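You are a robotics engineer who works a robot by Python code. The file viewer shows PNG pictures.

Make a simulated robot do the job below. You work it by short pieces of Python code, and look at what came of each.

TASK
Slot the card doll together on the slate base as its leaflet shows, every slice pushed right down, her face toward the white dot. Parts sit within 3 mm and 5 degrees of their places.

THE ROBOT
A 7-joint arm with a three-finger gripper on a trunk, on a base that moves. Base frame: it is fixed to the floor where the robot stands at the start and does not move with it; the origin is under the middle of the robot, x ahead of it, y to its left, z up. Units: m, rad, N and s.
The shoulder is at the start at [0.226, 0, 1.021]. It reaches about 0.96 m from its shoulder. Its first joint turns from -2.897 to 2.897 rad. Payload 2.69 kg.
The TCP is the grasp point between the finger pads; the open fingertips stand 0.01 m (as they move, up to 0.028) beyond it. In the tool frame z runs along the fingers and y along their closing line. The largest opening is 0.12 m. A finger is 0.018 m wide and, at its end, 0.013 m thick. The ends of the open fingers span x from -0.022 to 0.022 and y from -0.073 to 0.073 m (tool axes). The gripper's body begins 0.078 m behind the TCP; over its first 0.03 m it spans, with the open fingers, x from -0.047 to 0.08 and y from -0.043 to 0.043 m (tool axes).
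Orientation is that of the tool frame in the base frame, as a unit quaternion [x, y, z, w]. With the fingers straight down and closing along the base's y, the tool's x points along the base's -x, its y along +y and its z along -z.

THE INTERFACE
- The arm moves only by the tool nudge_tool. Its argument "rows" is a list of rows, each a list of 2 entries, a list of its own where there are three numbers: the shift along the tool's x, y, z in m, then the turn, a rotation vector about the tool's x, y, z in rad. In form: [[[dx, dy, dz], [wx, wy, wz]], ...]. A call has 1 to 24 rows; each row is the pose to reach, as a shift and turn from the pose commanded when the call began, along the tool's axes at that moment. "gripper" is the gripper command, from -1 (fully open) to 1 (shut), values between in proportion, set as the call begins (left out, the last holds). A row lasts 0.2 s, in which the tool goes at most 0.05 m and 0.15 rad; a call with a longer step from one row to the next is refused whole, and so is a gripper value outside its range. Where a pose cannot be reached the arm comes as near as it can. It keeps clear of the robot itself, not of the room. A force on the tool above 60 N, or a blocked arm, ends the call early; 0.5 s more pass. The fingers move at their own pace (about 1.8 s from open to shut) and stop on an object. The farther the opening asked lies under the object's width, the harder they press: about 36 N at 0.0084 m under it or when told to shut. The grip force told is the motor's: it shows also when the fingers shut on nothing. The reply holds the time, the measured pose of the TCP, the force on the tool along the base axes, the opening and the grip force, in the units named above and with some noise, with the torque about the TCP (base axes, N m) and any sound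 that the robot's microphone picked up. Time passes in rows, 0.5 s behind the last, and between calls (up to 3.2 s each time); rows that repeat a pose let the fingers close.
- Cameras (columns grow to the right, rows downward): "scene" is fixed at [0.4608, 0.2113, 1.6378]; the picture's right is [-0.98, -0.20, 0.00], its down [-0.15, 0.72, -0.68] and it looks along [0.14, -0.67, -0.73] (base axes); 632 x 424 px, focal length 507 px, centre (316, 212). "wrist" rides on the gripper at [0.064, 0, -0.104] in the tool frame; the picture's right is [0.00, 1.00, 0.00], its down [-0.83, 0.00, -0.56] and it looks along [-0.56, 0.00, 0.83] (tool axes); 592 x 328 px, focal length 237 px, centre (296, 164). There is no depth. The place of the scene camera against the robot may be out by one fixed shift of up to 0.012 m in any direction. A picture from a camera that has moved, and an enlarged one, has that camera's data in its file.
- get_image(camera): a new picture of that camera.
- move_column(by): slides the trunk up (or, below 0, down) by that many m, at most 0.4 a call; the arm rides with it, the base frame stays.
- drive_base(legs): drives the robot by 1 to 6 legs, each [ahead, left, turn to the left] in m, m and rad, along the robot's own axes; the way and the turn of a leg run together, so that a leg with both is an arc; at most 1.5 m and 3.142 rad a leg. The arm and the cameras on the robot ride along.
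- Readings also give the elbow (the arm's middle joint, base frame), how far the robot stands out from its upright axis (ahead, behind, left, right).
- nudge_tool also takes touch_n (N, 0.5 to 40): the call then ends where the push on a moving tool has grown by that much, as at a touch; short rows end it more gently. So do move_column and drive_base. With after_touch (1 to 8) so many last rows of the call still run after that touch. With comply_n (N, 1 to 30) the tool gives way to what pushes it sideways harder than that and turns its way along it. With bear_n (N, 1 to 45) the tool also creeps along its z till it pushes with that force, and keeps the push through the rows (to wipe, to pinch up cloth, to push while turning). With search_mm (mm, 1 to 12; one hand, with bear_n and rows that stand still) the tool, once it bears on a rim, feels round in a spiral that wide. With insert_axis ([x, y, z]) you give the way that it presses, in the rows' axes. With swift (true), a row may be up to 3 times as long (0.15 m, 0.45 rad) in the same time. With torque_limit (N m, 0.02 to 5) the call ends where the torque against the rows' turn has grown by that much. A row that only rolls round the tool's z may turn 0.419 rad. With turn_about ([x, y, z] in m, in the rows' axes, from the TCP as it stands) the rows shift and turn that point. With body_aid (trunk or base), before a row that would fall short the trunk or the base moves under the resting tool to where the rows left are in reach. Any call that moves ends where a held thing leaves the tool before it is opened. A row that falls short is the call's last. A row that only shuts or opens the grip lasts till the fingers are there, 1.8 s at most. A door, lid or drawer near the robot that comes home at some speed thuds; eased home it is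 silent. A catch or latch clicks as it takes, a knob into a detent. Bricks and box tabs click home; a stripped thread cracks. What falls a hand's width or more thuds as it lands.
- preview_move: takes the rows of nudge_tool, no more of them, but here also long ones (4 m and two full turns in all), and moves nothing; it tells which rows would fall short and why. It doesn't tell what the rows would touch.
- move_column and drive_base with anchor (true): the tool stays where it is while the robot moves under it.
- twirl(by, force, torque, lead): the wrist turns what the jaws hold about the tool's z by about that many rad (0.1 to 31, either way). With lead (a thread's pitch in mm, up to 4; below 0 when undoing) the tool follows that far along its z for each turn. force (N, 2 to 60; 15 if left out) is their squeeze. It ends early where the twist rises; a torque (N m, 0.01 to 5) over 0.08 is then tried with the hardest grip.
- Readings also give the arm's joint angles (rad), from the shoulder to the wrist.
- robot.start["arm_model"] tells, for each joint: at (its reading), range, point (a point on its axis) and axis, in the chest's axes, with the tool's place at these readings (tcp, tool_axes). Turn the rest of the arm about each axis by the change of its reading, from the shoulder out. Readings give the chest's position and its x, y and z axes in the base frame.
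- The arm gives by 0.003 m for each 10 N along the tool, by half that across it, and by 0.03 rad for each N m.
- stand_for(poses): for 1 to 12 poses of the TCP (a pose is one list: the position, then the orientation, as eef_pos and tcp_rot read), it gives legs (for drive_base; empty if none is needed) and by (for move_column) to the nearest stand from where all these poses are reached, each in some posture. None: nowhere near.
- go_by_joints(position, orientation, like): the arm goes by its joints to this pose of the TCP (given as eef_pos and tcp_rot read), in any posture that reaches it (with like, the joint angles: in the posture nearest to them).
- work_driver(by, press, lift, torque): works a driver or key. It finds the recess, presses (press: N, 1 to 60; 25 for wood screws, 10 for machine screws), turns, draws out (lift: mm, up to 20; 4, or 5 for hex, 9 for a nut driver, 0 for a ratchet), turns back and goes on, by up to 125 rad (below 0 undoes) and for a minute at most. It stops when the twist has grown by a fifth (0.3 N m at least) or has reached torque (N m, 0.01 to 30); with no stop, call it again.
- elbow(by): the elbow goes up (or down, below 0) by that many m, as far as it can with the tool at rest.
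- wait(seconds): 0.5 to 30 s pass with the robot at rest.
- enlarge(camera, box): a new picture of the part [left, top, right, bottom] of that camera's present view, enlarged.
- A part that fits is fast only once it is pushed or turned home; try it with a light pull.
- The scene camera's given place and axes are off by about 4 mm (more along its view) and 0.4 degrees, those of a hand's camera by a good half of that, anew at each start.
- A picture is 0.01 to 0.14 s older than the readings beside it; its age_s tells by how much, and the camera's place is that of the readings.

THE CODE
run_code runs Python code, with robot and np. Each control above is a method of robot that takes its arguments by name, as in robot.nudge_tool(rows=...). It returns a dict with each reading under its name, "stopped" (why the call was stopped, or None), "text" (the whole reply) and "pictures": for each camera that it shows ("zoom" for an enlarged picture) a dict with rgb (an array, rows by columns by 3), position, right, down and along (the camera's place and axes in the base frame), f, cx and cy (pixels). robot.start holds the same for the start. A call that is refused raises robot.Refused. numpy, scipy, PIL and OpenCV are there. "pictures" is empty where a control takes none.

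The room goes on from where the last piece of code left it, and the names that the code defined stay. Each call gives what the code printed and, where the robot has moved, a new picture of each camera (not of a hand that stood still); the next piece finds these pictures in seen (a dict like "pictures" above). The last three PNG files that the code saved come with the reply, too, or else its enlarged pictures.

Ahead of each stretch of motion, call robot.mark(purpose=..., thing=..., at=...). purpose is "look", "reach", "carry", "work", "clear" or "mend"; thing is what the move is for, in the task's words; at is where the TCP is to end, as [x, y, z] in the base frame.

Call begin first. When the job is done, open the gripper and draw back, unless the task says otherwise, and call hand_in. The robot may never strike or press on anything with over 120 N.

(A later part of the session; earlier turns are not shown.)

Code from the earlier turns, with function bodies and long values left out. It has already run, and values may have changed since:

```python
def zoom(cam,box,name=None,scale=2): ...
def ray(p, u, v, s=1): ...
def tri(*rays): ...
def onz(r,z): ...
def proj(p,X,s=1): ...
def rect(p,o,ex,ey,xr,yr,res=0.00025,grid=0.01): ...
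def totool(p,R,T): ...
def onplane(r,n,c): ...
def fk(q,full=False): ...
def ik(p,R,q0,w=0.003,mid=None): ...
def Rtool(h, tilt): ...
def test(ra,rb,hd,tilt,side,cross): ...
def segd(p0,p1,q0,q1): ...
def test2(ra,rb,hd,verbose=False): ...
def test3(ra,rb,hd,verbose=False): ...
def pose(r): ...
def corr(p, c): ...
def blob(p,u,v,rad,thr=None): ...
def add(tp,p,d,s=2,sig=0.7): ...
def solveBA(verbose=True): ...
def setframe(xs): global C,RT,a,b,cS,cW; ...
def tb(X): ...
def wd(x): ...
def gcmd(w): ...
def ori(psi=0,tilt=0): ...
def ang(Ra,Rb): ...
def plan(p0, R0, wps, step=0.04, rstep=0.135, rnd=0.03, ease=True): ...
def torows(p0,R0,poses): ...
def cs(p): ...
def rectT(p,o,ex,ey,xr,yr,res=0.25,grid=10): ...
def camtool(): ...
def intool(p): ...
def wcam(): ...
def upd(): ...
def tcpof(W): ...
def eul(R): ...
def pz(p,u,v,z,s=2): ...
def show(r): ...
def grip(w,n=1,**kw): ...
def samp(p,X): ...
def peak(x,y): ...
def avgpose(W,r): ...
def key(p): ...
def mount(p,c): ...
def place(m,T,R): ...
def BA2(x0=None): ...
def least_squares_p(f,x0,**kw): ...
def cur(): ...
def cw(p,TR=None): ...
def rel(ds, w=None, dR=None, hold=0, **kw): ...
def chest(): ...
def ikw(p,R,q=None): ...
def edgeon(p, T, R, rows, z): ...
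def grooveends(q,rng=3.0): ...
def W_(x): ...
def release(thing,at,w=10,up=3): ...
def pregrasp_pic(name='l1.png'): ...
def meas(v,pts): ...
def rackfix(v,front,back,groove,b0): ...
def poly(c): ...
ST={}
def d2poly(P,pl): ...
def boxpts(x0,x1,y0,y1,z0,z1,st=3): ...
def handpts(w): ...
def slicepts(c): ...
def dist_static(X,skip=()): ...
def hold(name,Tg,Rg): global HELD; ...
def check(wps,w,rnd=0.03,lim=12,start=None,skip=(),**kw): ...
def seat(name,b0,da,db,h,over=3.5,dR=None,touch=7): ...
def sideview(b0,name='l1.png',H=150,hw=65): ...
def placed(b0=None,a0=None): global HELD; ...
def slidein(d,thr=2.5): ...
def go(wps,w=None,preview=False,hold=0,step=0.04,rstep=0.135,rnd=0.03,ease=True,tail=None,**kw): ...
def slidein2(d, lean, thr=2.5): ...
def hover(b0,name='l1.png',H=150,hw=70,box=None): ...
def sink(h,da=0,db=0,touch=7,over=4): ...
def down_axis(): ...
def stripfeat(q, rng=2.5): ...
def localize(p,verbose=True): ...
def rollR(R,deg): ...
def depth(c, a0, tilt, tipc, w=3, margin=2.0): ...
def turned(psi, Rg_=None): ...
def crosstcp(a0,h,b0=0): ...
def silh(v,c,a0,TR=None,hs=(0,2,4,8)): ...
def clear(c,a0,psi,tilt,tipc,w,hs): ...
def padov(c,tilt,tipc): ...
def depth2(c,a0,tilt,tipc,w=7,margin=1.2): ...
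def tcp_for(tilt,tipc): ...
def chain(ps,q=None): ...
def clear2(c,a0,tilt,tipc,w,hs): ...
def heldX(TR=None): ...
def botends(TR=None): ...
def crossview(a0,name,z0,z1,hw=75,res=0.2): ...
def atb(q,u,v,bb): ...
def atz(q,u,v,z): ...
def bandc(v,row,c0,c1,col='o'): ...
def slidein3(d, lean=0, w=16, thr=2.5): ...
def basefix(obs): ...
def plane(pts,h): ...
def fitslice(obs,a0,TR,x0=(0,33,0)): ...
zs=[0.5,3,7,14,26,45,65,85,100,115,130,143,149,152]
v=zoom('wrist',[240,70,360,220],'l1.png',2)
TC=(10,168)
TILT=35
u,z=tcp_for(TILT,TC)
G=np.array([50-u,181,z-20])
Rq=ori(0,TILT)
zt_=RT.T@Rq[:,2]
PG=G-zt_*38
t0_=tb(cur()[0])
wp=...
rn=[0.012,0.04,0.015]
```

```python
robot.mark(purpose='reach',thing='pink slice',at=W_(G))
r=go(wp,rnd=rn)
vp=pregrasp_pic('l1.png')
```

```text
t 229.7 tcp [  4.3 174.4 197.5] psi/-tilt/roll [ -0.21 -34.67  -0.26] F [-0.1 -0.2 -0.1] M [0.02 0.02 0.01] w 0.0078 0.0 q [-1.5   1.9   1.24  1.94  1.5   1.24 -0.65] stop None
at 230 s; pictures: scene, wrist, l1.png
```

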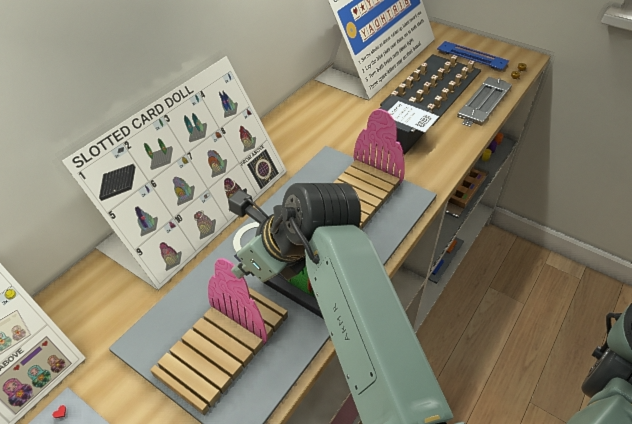

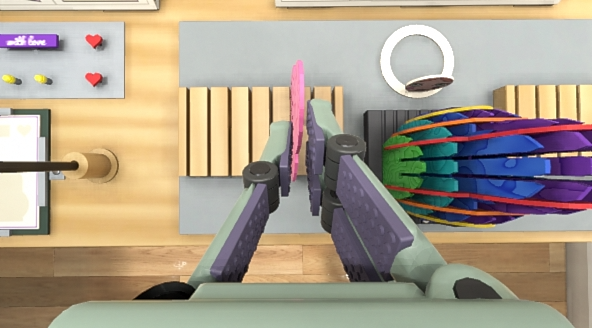

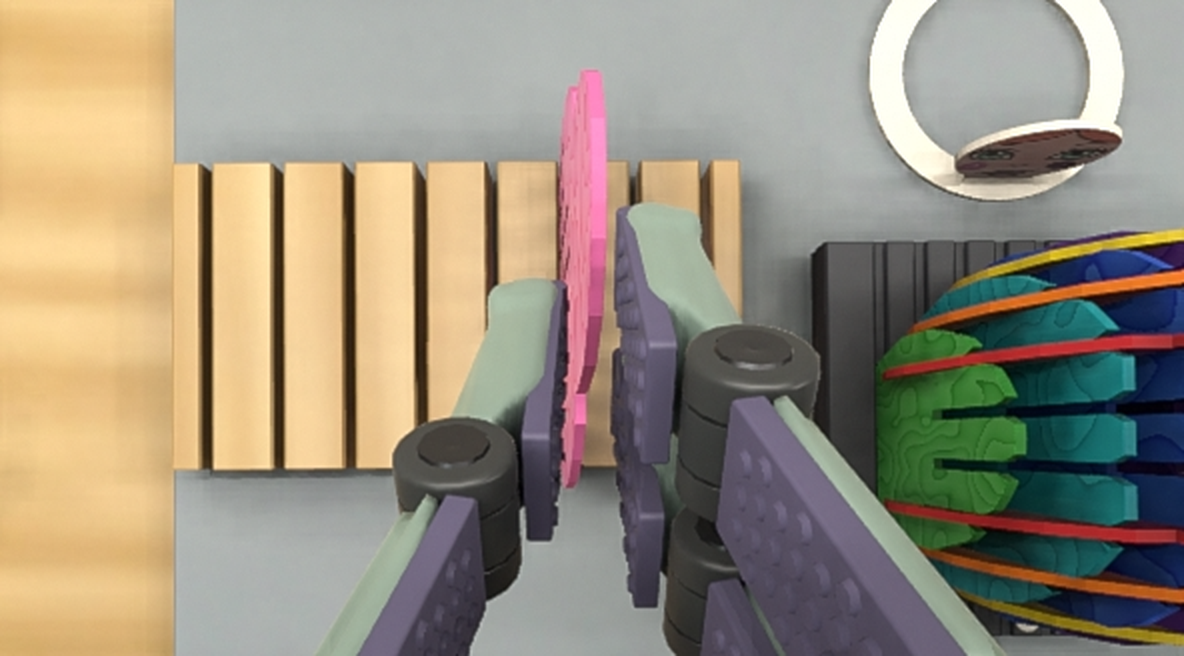

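```python
Tn,Rn=rackfix(vp,(380,468),(525,162),(492,164),209)
q=cw(vp,(Tn,Rn))
print(pz(q,634,163,1).round(2),pz(q,421,164,1).round(2))
print('top',pz(q,599,200,167.6).round(2),'shoulder',pz(q,580,394,99.5).round(2),pz(q,580,424,99.5).round(2),'low',pz(q,569,487,4.9).round(2))
print(G-tb(Tn))
```

```text
rackfix [1.24 0.28 0.23] [  5.51 174.71 197.77]
[109.15 153.12   1.  ] [109.27 236.84   1.  ]
top [ 45.73 172.49 167.6 ] shoulder [ 12.92 175.84  99.5 ] [  4.78 175.9   99.5 ] low [-17.78 179.65   4.9 ]
[ 21.0139   6.2886 -30.5191]
at 230 s; pictures: none, as the robot has not moved
```

```python
d=G-tb(Tn); d[0]-=0.3; d[1]=5.6
vg=slidein3(d,lean=-7.4,w=18)
```

```text
t 230.9 tcp [ 24.7 171.6 167.4] psi/-tilt/roll [ -0.34 -35.03   0.01] F [-0.3  0.1  0.2] M [-0.01 -0.03  0.03] w 0.0181 0.0 q [-1.45  1.87  1.32  1.93  1.57  1.2  -0.68] stop None
t 231.6 tcp [ 25.2 180.  167.5] psi/-tilt/roll [ -0.18 -35.05  -0.07] F [ 0.2 -0.1 -0.6] M [-0.02 -0.01  0.04] w 0.0032 24.9 q [-1.46  1.87  1.32  1.92  1.56  1.2  -0.65] stop None
at 232 s; pictures: scene, wrist, l2.png
```

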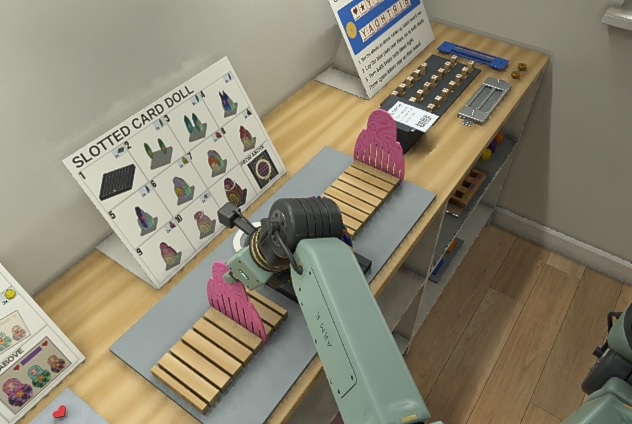

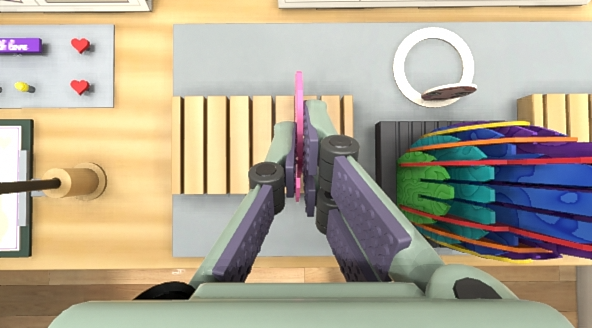

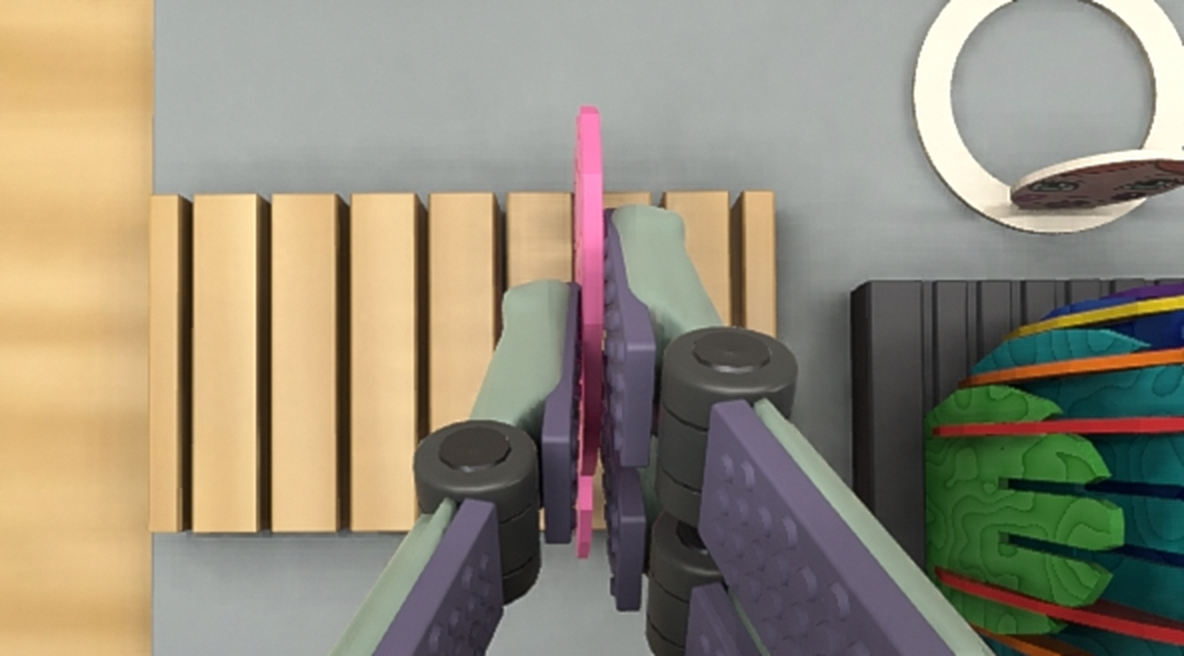

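```python
Tg,Rg=rackfix(vg,(380,531),(535,193),(503,195),209)
q=cw(vg,(Tg,Rg)); print(pz(q,585,474,99.5).round(2),pz(q,585,511,99.5).round(2),pz(q,583,556,29.8).round(2))
ST['pink2']=('pink',np.array([50,181,-20.]),0)
hold('pink2',Tg,Rg); RG=Rg; off=tb(Tg)-np.array([50,181,-20]); off[1]=0; print(off,eul(RG))
t0_=tb(cur()[0])
wp=[(wd(t0_+[0,0,45]),turned(0)),(wd([20,178,320]),turned(-12)),(wd([10,140,386]),turned(-65)),(wd([8,70,390]),turned(-90)),(crosstcp(8,202),turned(-90)),(crosstcp(8,195),turned(-90))]
rn=[0.015,0.04,0.03,0.02,0.004]
check(wp,3,rn,lim=20)
chain([(tb(p_),R_) for p_,R_ in wp])
```

```text
rackfix [ 0.66  0.79 -0.04] [ 25.82 180.75 167.47]
[ 13.27 181.24  99.5 ] [  4.64 181.28  99.5 ] [-15.32 181.3   29.8 ]
[-24.1768   0.     187.4661] [ -0.1754 -35.0457  -0.0739]
  near ('held', 'purple2') (7.7, [8.0, 24.0, 382.0])
  near ('held', 'purple1') (7.7, [8.0, 24.0, 382.0])
  near ('held', 'blue1') (17.2, [8.0, 24.0, 382.0])
  near ('held', 'blue2') (17.2, [8.0, 24.0, 382.0])
[ 25. 180. 213.] [-1.34  1.68  1.07  1.85  1.68  1.52 -0.61] 0.0 0.49
[ 20. 178. 320.] [-1.28  1.8   0.92  1.61  1.48  1.62 -0.31] 0.0001 0.36
[ 10. 140. 386.] [-1.1   1.97  0.99  1.06  0.96  1.82  0.69] 0.0002 0.19
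[  8.  70. 390.] [-0.89  2.04  1.11  0.87  0.81  1.97  1.02] 0.0003 0.04
[  8.  24. 389.] [-0.85  2.01  1.06  0.96  0.84  1.92  0.91] 0.0002 0.09
[  8.  24. 382.] [-0.86  2.    1.06  0.99  0.84  1.9   0.91] 0.0002 0.11
at 232 s; pictures: none, as the robot has not moved
```

```python
wp=[(wd(t0_+[0,0,45]),turned(0)),(wd([18,178,322]),turned(-12)),(wd([5,140,386]),turned(-62)),(wd([6,62,389]),turned(-88)),(crosstcp(7,201),turned(-90)),(crosstcp(7,195),turned(-90))]
check(wp,3,rn,lim=20)
p0,R0=cur(); poses=plan(p0,R0,wp,0.04,0.135,rn,True)
txt=robot.preview_move(rows=torows(p0,R0,poses[:24]))['text']; print(len(poses),txt)
if 'every row is in reach' in txt:
    robot.mark(purpose='carry',thing='pink slice',at=W_(tb(crosstcp(8,25))))
    r=go(wp,rnd=rn,tail=(2.0,1.5))
    T,R=cur(); botends()
    vt=zoom('wrist',[250,66,350,142],'l1.png',2)
    vb=zoom('wrist',[270,170,330,215],'l2.png',2)
```

```text
near ('held', 'purple2') (7.5, [7.0, 24.0, 382.0])
  near ('held', 'purple1') (7.5, [7.0, 24.0, 382.0])
  near ('held', 'blue1') (17.0, [7.0, 24.0, 382.0])
  near ('held', 'blue2') (17.0, [7.0, 24.0, 382.0])
17 every row is in reach
t 235.7 tcp [  8.1  23.2 382.4] psi/-tilt/roll [-89.86 -35.08  -0.23] F [-0.2 -0.1  0. ] M [-0.02 -0.01  0.  ] w 0.0032 33.3 q [-0.82  1.94  0.95  0.99  0.96  1.95  0.86] stop None
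bottom ends [  7.51 -62.07 195.  ] [  7.48  59.92 194.93] mid [  7.49  -1.08 194.96]
at 236 s; pictures: scene, wrist, l1.png, l2.png
```

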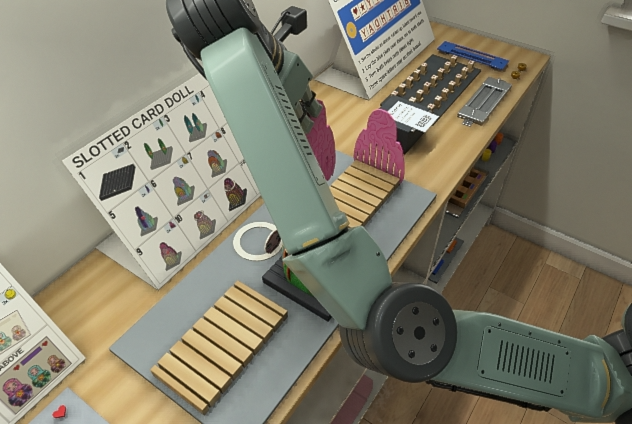

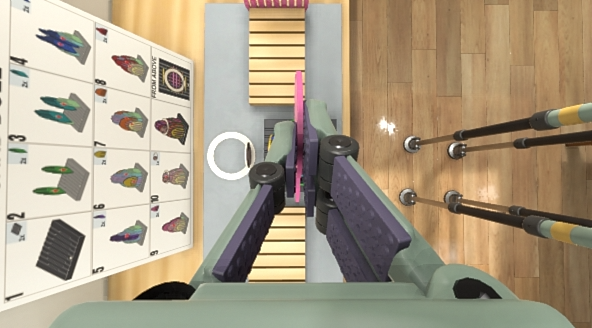

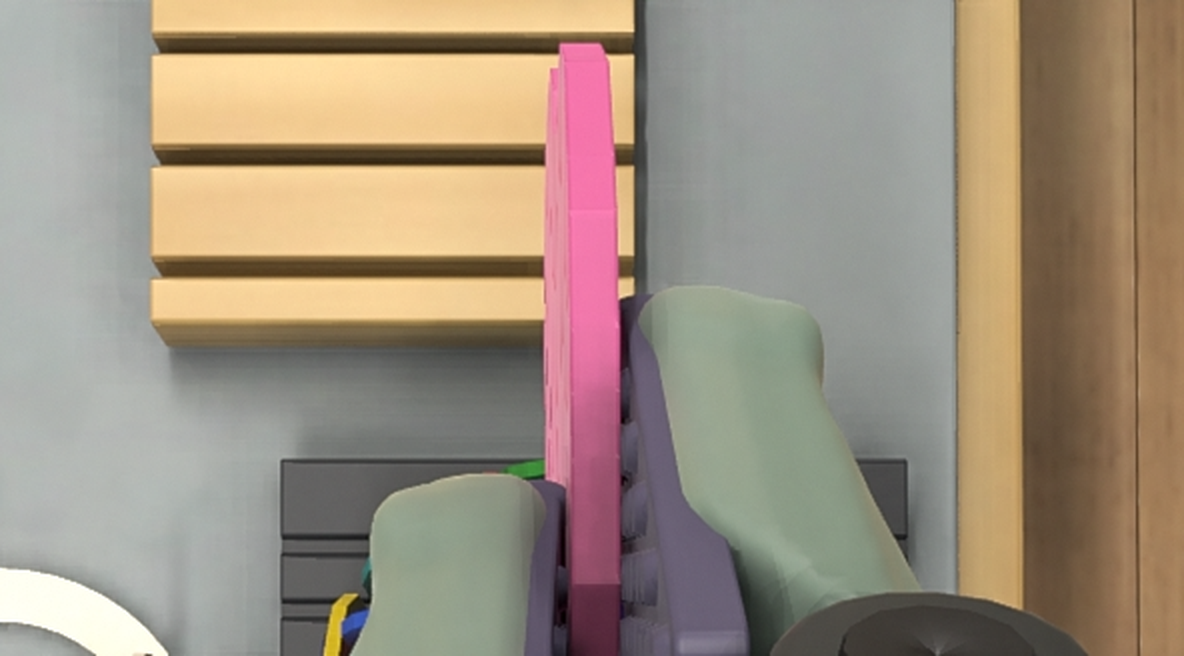

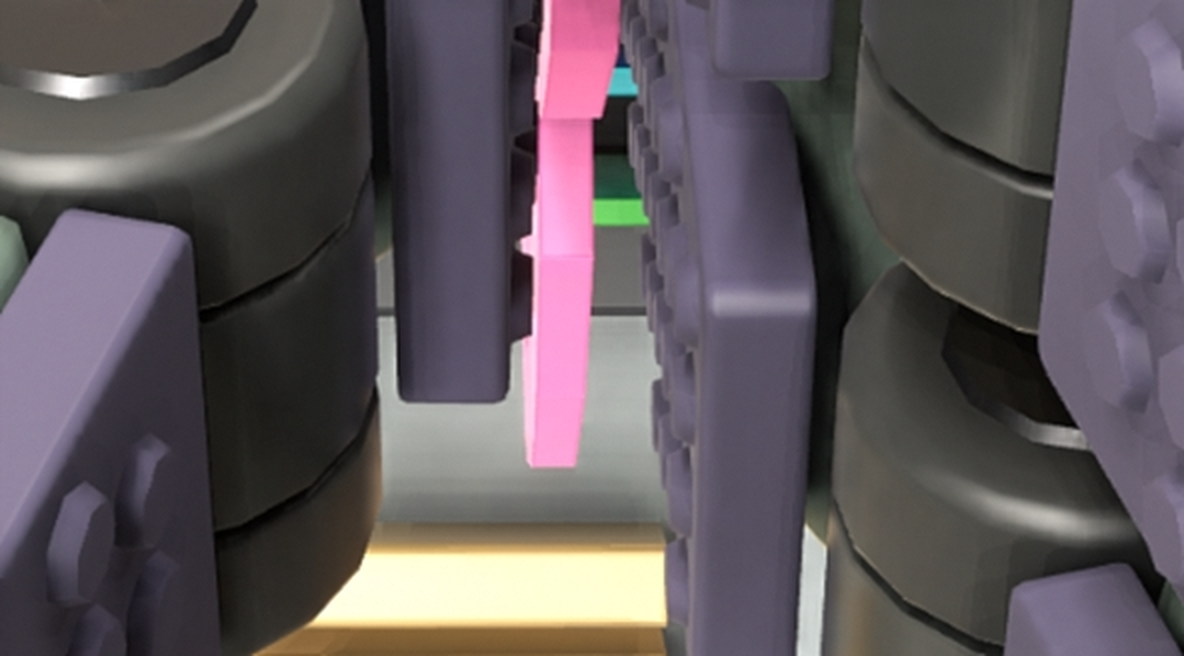

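```python
TRf=basefix([(vt,281,460,77.65,-77.65),(vt,907,460,-77.65,-77.65),(vb,450,316,None,77.65)])
e0,e1=botends(TRf); h=(e0[2]+e1[2])/2
q1,q2=cw(vt,TRf),cw(vb,TRf); print('cam',tb(q1['position']))
pts=[pz(q1,581,43,h+150),pz(q1,593,210,h+183),pz(q1,595,584,h+184),pz(q2,565,255,h+119.5),pz(q2,553,467,h+62)]
print(np.round(pts,2)); plane(pts,h); print(tb(TRf[0]),eul(TRf[1]))
print('far body',pz(q1,556,68,h+99.6).round(2),'near head',pz(q2,572,118,h+135).round(2))
```

```text
fix [ 0.5  -0.12  0.35 -0.   -0.03  0.02] res [ 0.16  0.11 -0.19  0.14 -0.24]
bottom ends [  8.13 -62.2  195.35] [  8.06  59.8  195.27] mid [  8.1   -1.2  195.31]
cam [ 11.2744  28.8319 506.1045]
[[  8.69 -38.17 345.31]
 [  8.48 -13.82 378.31]
 [  8.41   9.93 379.31]
 [  8.79  43.83 314.81]
 [  8.92  63.55 257.31]]
a at bottom centre 9.35  yaw(far end to +a) 0.08 deg  lean(top to +a) -0.28 deg res [-0.01  0.01  0.04 -0.08  0.04]
[  8.6075  23.0904 382.76  ] [-89.8529 -35.0818  -0.1965]
far body [ 10.48 -56.55 294.91] near head [  8.62  35.66 330.31]
at 236 s; pictures: none, as the robot has not moved
```

```python
robot.mark(purpose='work',thing='pink slice',at=W_(tb(crosstcp(8,26))))
zs=[0.5,3,7,14,26,45,65,85,100,115,130,145,158,165,169]
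r=rel([[-0.7,1.2,-z] for z in zs],dR=[[0,0.14,-0.08]]*len(zs),touch_n=3)
T,R=cur(); botends()
v=zoom('wrist',[200,50,400,250],'l1.png',2)
```

```text
t 243.2 tcp [  6.9  25.  213.7] psi/-tilt/roll [-89.77 -35.16  -0.22] F [-0.1 -0.6 -0.6] M [-0.04 -0.01  0.  ] w 0.0032 33.3 q [-1.02  1.66  1.1   1.45  1.02  1.68  0.86] stop None
bottom ends [  6.45 -60.5   26.42] [ 6.23 61.49 26.18] mid [ 6.34  0.5  26.3 ]
at 243 s; pictures: scene, wrist, l1.png
```

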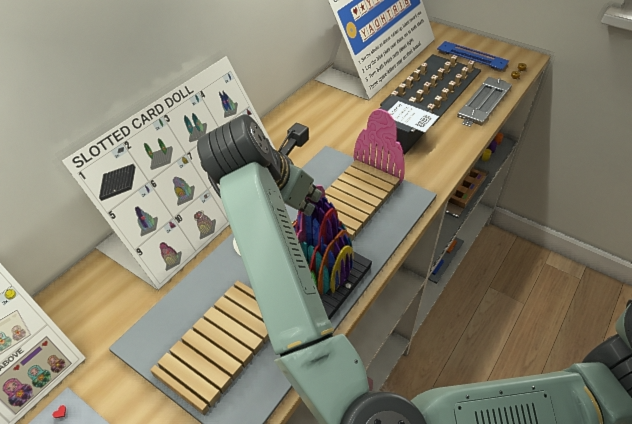

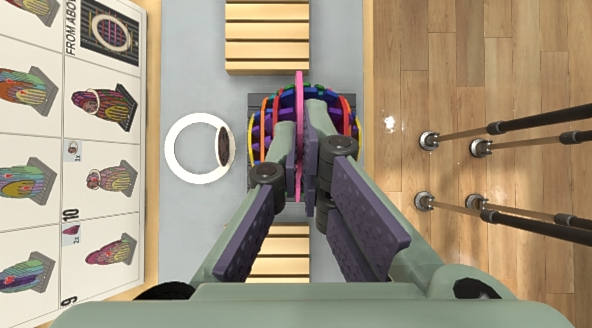

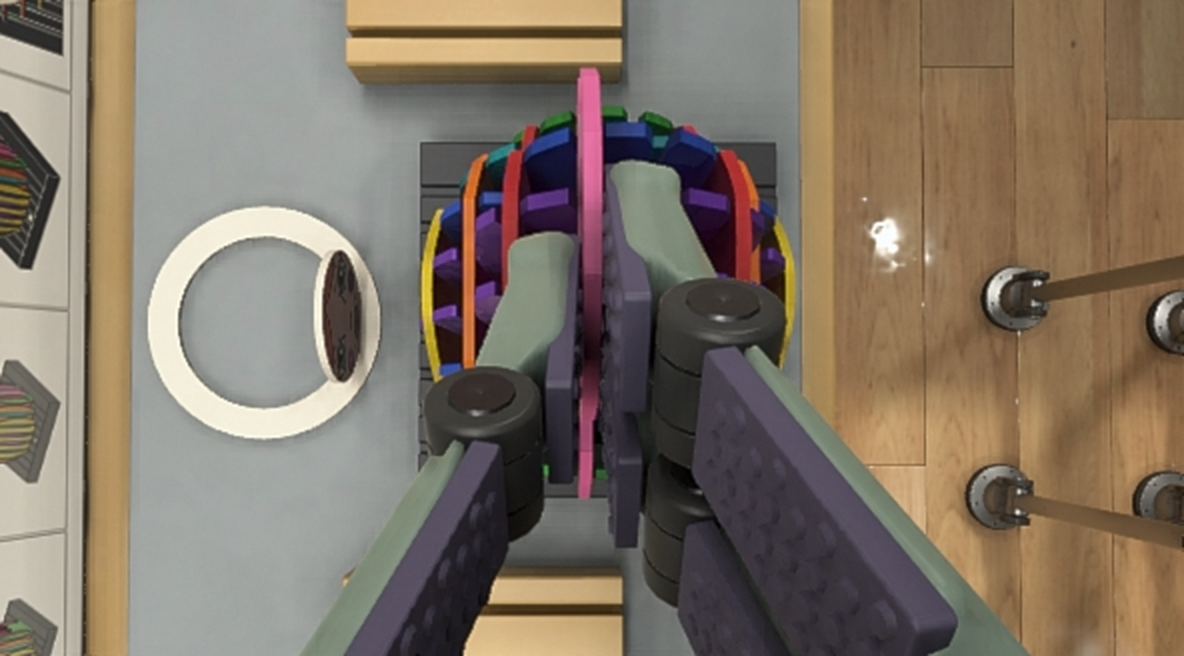

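```python
robot.mark(purpose='clear',thing='pink slice',at=W_(tb(cur()[0])+[0,0,1]))
r=rel([[0.2,0,0],[0.4,0,1.0]],w=8)
T,R=cur(); v=zoom('wrist',[240,70,360,220],'l1.png',2)
silh(v,'pink',7.6,hs=(0,2,4,8,16))
s=crossview(8,'l2.png',-10,200,res=0.25)
```

```text
t 244.1 tcp [  8.5  24.2 214.2] psi/-tilt/roll [-89.85 -35.07  -0.22] F [-0.5 -0.5 -0.5] M [-0.01 -0.   -0.03] w 0.008 0.0 q [-1.02  1.66  1.1   1.44  1.02  1.68  0.87] stop None
0 [584.5  67.4] [  8. -60.  84.] [583.4 566.2] [ 8. 67. 50.]
2 [584.6  64.5] [  8. -60.  86.] [583.5 567.1] [ 8. 67. 52.]
4 [584.7  61.6] [  8. -60.  88.] [583.6 568.1] [ 8. 67. 54.]
8 [591.5  55.1] [  8. -33. 166.] [583.8 570. ] [ 8. 67. 58.]
16 [592.6  36.8] [  8. -33. 174.] [584.2 574.1] [ 8. 67. 66.]
at 244 s; pictures: scene, wrist, l1.png, l2.png
```

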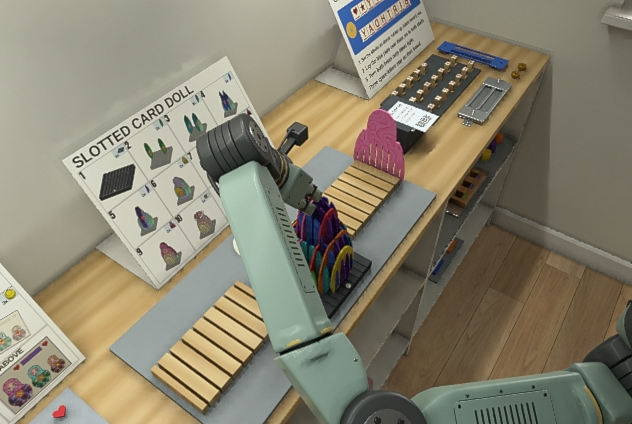

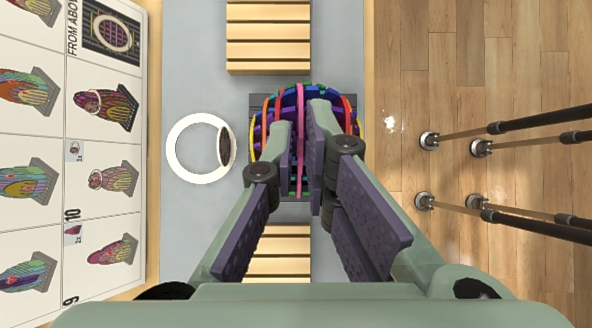

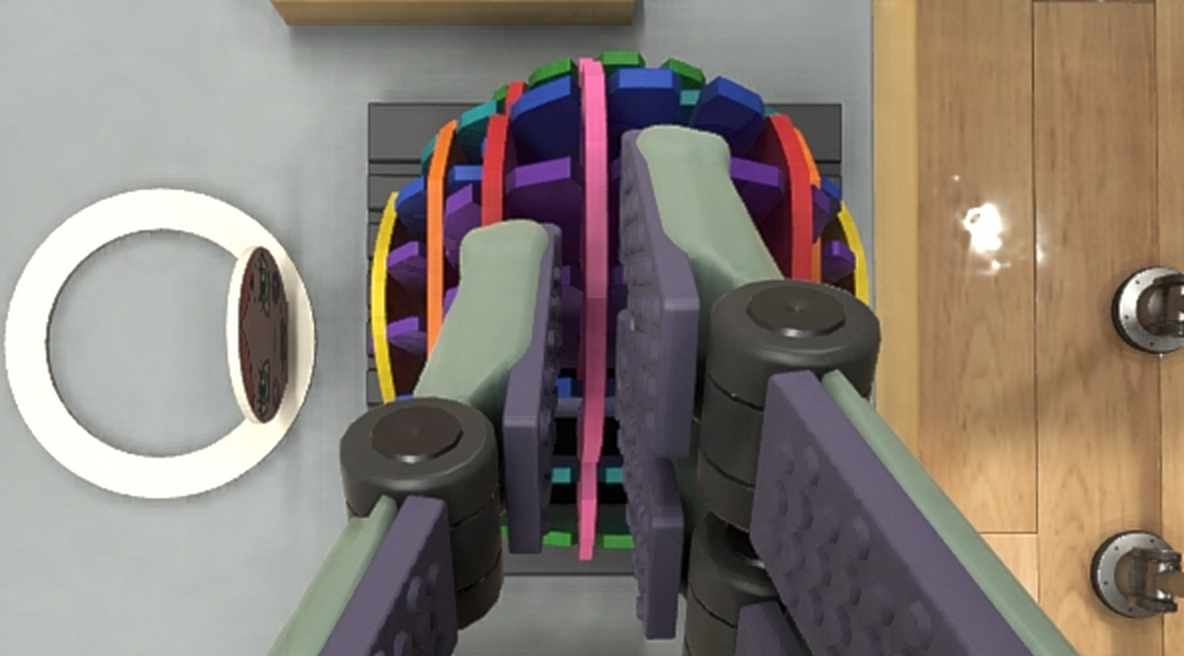

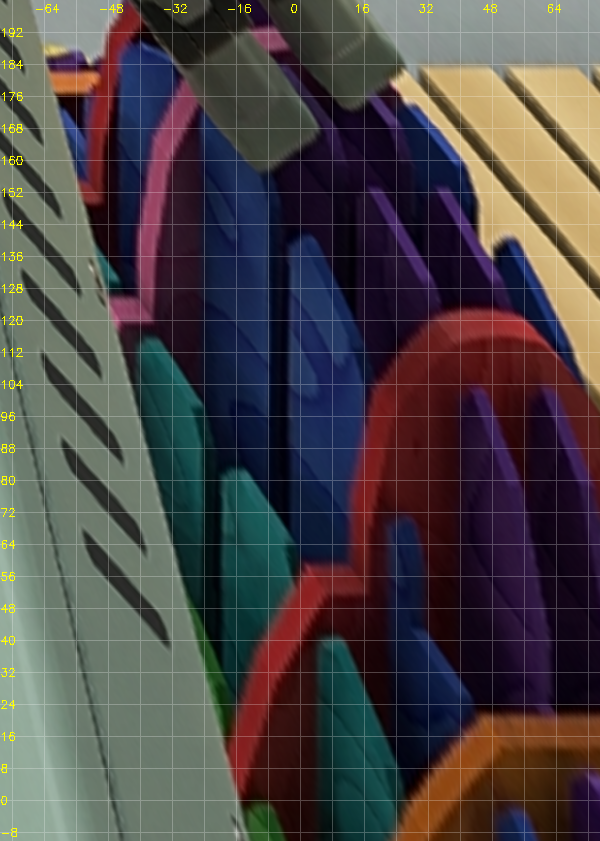

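```python
placed(a0=8)
G=np.array([50-u,-321,z-20]); PG=G-zt_*38; print(G,PG)
ST['pink1']=('pink',np.array([50,-316,-20.]),0)
t0_=tb(cur()[0])
wp=[(wd(t0_+[0,10,24]),ori(-90,35)),(wd([0,-60,256]),ori(-62,35)),(wd([-8,-250,240]),ori(-8,35)),(wd(PG+[-8,8,14]),Rq),(wd(PG+[0,5,0]),Rq)]
rn=[0.012,0.04,0.04,0.012]
check(wp,8,rn,lim=20)
chain([(tb(p_),R_) for p_,R_ in wp]+[(G,Rq),(G+[0,0,50],Rq),([10,-290,320],ori(-12,35)),([-5,-190,388],ori(-60,35))])
```

```text
[  26.521  -321.      167.2501] [   4.725  -321.      198.3779]
  near ('hand', 'blue2') (10.4, [9.0, 26.0, 220.0])
  near ('hand', 'purple2') (11.9, [9.0, 26.0, 220.0])
  near ('hand', 'pink2') (11.2, [9.0, 26.0, 220.0])
[  9.  34. 238.] [-1.05  1.78  1.18  1.39  0.89  1.65  0.93] 0.0001 0.36
[  0. -60. 256.] [-0.96  1.68  0.99  1.7   1.27  1.52  0.12] 0.0 0.48
[  -8. -250.  240.] [-0.42  1.88  1.2   1.73  1.8   1.71 -1.25] 0.0001 0.29
[  -3. -313.  212.] [-0.2   1.89  1.33  1.58  1.86  1.74 -1.42] 0.0001 0.27
[   5. -316.  198.] [-0.2   1.87  1.35  1.57  1.88  1.72 -1.41] 0.0001 0.29
[  27. -321.  167.] [-0.18  1.82  1.39  1.53  1.94  1.67 -1.39] 0.0001 0.34
[  27. -321.  217.] [-0.16  1.87  1.33  1.45  1.9   1.72 -1.33] 0.0001 0.29
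[  10 -290  320] [-0.24  1.95  1.12  1.43  1.8   1.77 -1.04] 0.0001 0.21
[  -5 -190  388] [-0.54  1.91  0.86  1.36  1.36  1.7  -0.07] 0.0001 0.26
at 244 s; pictures: none, as the robot has not moved
```

```python
robot.mark(purpose='reach',thing='pink slice',at=W_(G))
r=go(wp,rnd=rn)
vp=pregrasp_pic('l1.png')
s=zoom('scene',[260,170,380,330],'l2.png',2)
```

```text
t 247.6 tcp [   1.9 -314.1  198.8] psi/-tilt/roll [ -0.34 -34.97   0.01] F [-0.5 -0.1  0.5] M [-0.02  0.02  0.02] w 0.008 0.1 q [-0.22  1.96  1.43  1.58  1.79  1.64 -1.44] stop None
at 248 s; pictures: scene, wrist, l1.png, l2.png
```

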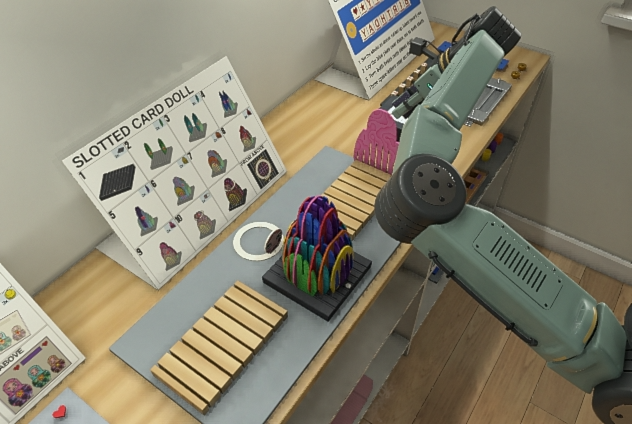

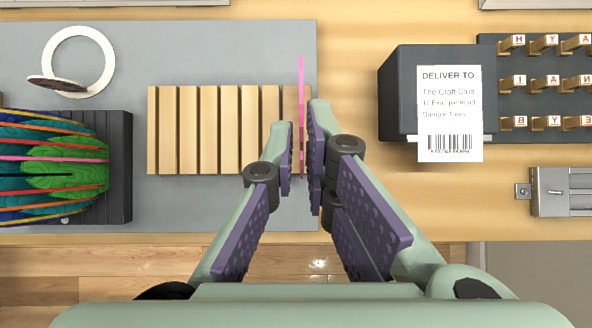

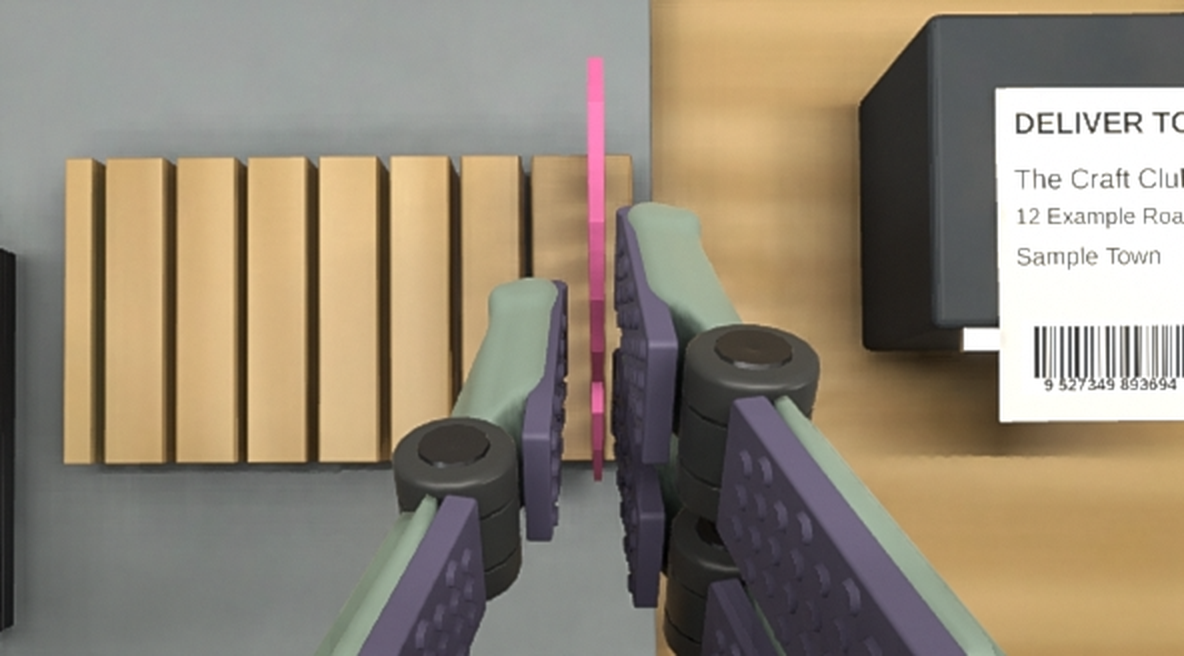

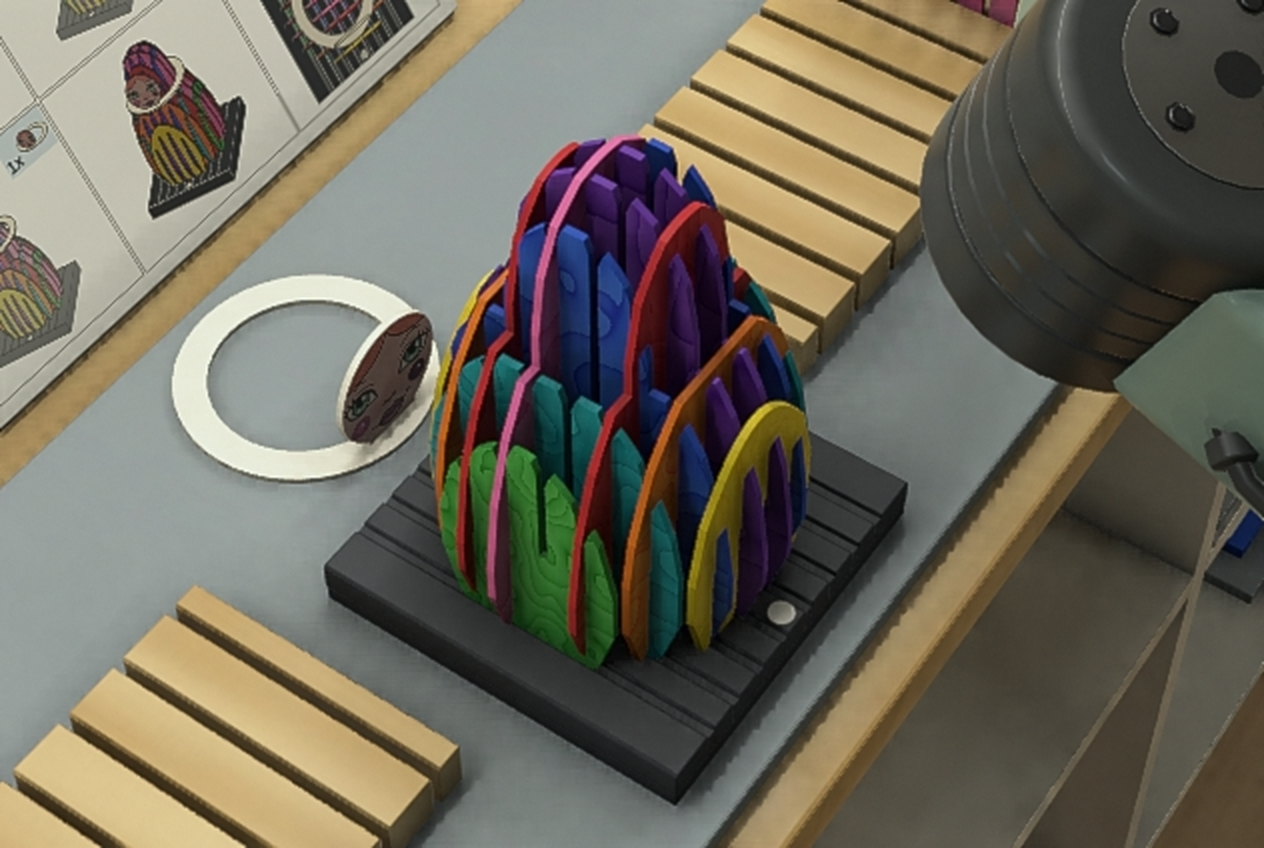

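```python
Tn,Rn=rackfix(vp,(350,462),(490,156),(526,158),-293)
q=cw(vp,(Tn,Rn))
print(pz(q,455,158,1).round(2),pz(q,100,160,1).round(2))
print('top',pz(q,596.5,190,167.6).round(2),'shoulder',pz(q,598,383,99.5).round(2),pz(q,598,416,99.5).round(2),'low',pz(q,598,480,4.9).round(2))
print(G-tb(Tn))
```

```text
rackfix [ 0.06 -0.54 -0.62] [   1.94 -314.69  198.19]
[ 109.42 -264.92    1.  ] [ 109.63 -124.95    1.  ]
top [  44.42 -316.33  167.6 ] shoulder [  12.86 -318.08   99.5 ] [   3.88 -318.01   99.5 ] low [ -17.73 -320.22    4.9 ]
[ 24.5785  -6.3147 -30.9398]
at 248 s; pictures: none, as the robot has not moved
```

```python
d=G-tb(Tn); d[0]-=0.3; d[1]=-5.9
vg=slidein3(d,lean=4.2,w=16)
```

```text
t 248.9 tcp [  27.2 -316.3  168.2] psi/-tilt/roll [ -0.29 -34.92   0.1 ] F [-0.2  0.4 -0.3] M [-0.04 -0.02  0.01] w 0.016 0.0 q [-0.21  1.91  1.48  1.54  1.84  1.58 -1.42] stop None
t 249.6 tcp [  26.8 -320.2  167.8] psi/-tilt/roll [ -0.24 -34.88   0.11] F [0.5 0.  0.9] M [-0.06 -0.05  0.03] w 0.0029 24.1 q [-0.2   1.91  1.48  1.53  1.84  1.58 -1.42] stop None
at 250 s; pictures: scene, wrist, l2.png
```

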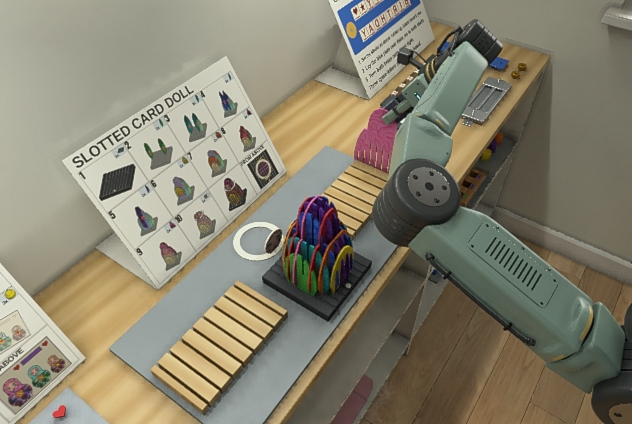

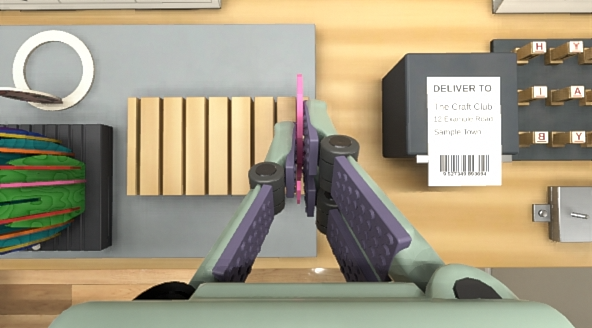

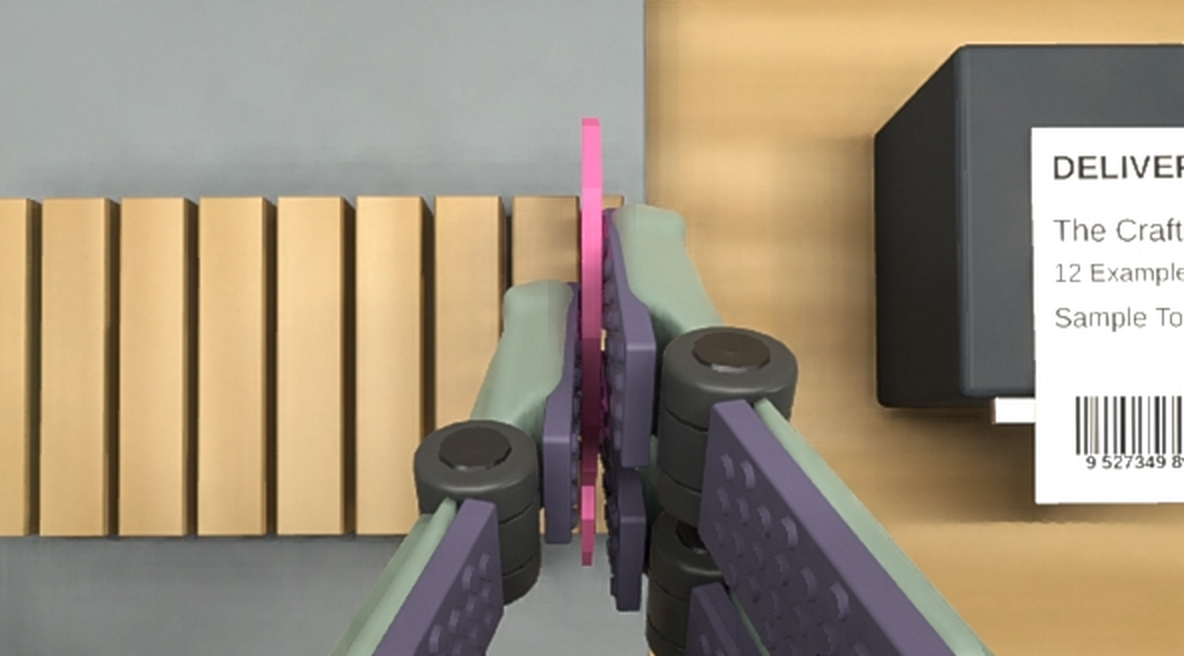

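```python
Tg,Rg=rackfix(vg,(380,535),(470,197),(508,199),-293)
q=cw(vg,(Tg,Rg)); print(pz(q,588,485,99.5).round(2),pz(q,588,523,99.5).round(2),pz(q,587,565,29.8).round(2))
ST['pink1']=('pink',np.array([50,-321,-20.]),0)
hold('pink1',Tg,Rg); RG=Rg; off=tb(Tg)-np.array([50,-321,-20]); off[1]=0; print(off,eul(RG))
t0_=tb(cur()[0])
wp=[(wd(t0_+[0,0,45]),turned(0)),(wd([12,-285,300]),turned(-15)),(wd([-6,-150,386]),turned(-70)),(wd([-8,-50,390]),turned(-89)),(crosstcp(-8,201),turned(-90)),(crosstcp(-8,195),turned(-90))]
rn=[0.015,0.04,0.04,0.02,0.004]
check(wp,3,rn,lim=20)
chain([(tb(p_),R_) for p_,R_ in wp])
p0,R0=cur(); poses=plan(p0,R0,wp,0.04,0.135,rn,True)
txt=robot.preview_move(rows=torows(p0,R0,poses[:24]))['text']; print(len(poses),txt)
```

```text
rackfix [ 0.92  0.29 -0.28] [  27.71 -319.88  167.57]
[  12.39 -319.92   99.5 ] [   3.51 -319.87   99.5 ] [ -16.72 -320.26   29.8 ]
[-22.2866   0.     187.5682] [ -0.2435 -34.8802   0.1063]
  near ('held', 'purple1') (7.7, [-8.0, 22.0, 383.0])
  near ('held', 'purple2') (7.7, [-8.0, 22.0, 383.0])
  near ('held', 'pink2') (16.3, [-8.0, 22.0, 383.0])
  near ('held', 'blue1') (17.2, [-8.0, 22.0, 383.0])
  near ('held', 'blue2') (17.2, [-8.0, 22.0, 383.0])
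[  27. -320.  213.] [-0.16  1.87  1.34  1.46  1.9   1.72 -1.33] 0.0001 0.29
[  12. -285.  300.] [-0.29  1.91  1.12  1.49  1.8   1.73 -1.01] 0.0001 0.25
[  -6. -150.  386.] [-0.63  1.9   0.87  1.32  1.21  1.71  0.17] 0.0001 0.26
[ -8. -50. 390.] [-0.79  1.97  0.98  1.13  0.91  1.83  0.7 ] 0.0002 0.18
[ -8.  22. 389.] [-0.9   1.99  1.03  1.05  0.83  1.89  0.87] 0.0002 0.12
[ -8.  22. 383.] [-0.91  1.98  1.03  1.08  0.83  1.88  0.86] 0.0002 0.13
17 every row is in reach
at 250 s; pictures: scene, wrist
```

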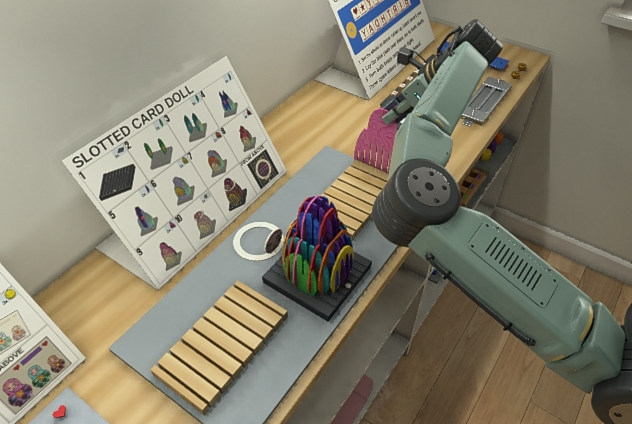

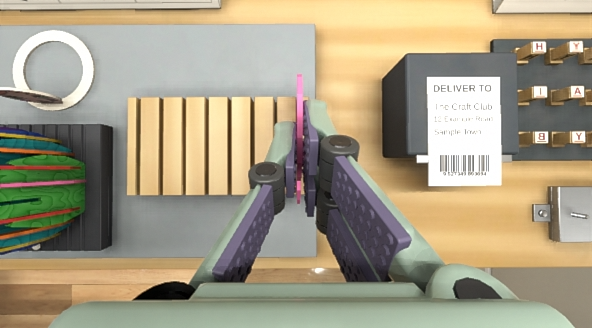

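```python
robot.mark(purpose='carry',thing='pink slice',at=W_(tb(crosstcp(-8,24))))
r=go(wp,rnd=rn,tail=(2.0,1.5))
T,R=cur(); botends()
vt=zoom('wrist',[245,66,345,142],'l1.png',2)
vb=zoom('wrist',[270,170,330,215],'l2.png',2)
```

```text
t 253.7 tcp [ -6.6  22.3 383.1] psi/-tilt/roll [-89.73 -35.29   0.05] F [ 0.6 -0.9  0.4] M [ 0.04 -0.01  0.02] w 0.0029 33.2 q [-0.84  1.89  0.87  1.08  0.98  1.96  0.79] stop None
bottom ends [ -5.97 -62.28 196.11] [ -6.62  59.71 195.24] mid [ -6.3   -1.29 195.67]
at 254 s; pictures: scene, wrist, l1.png, l2.png
```

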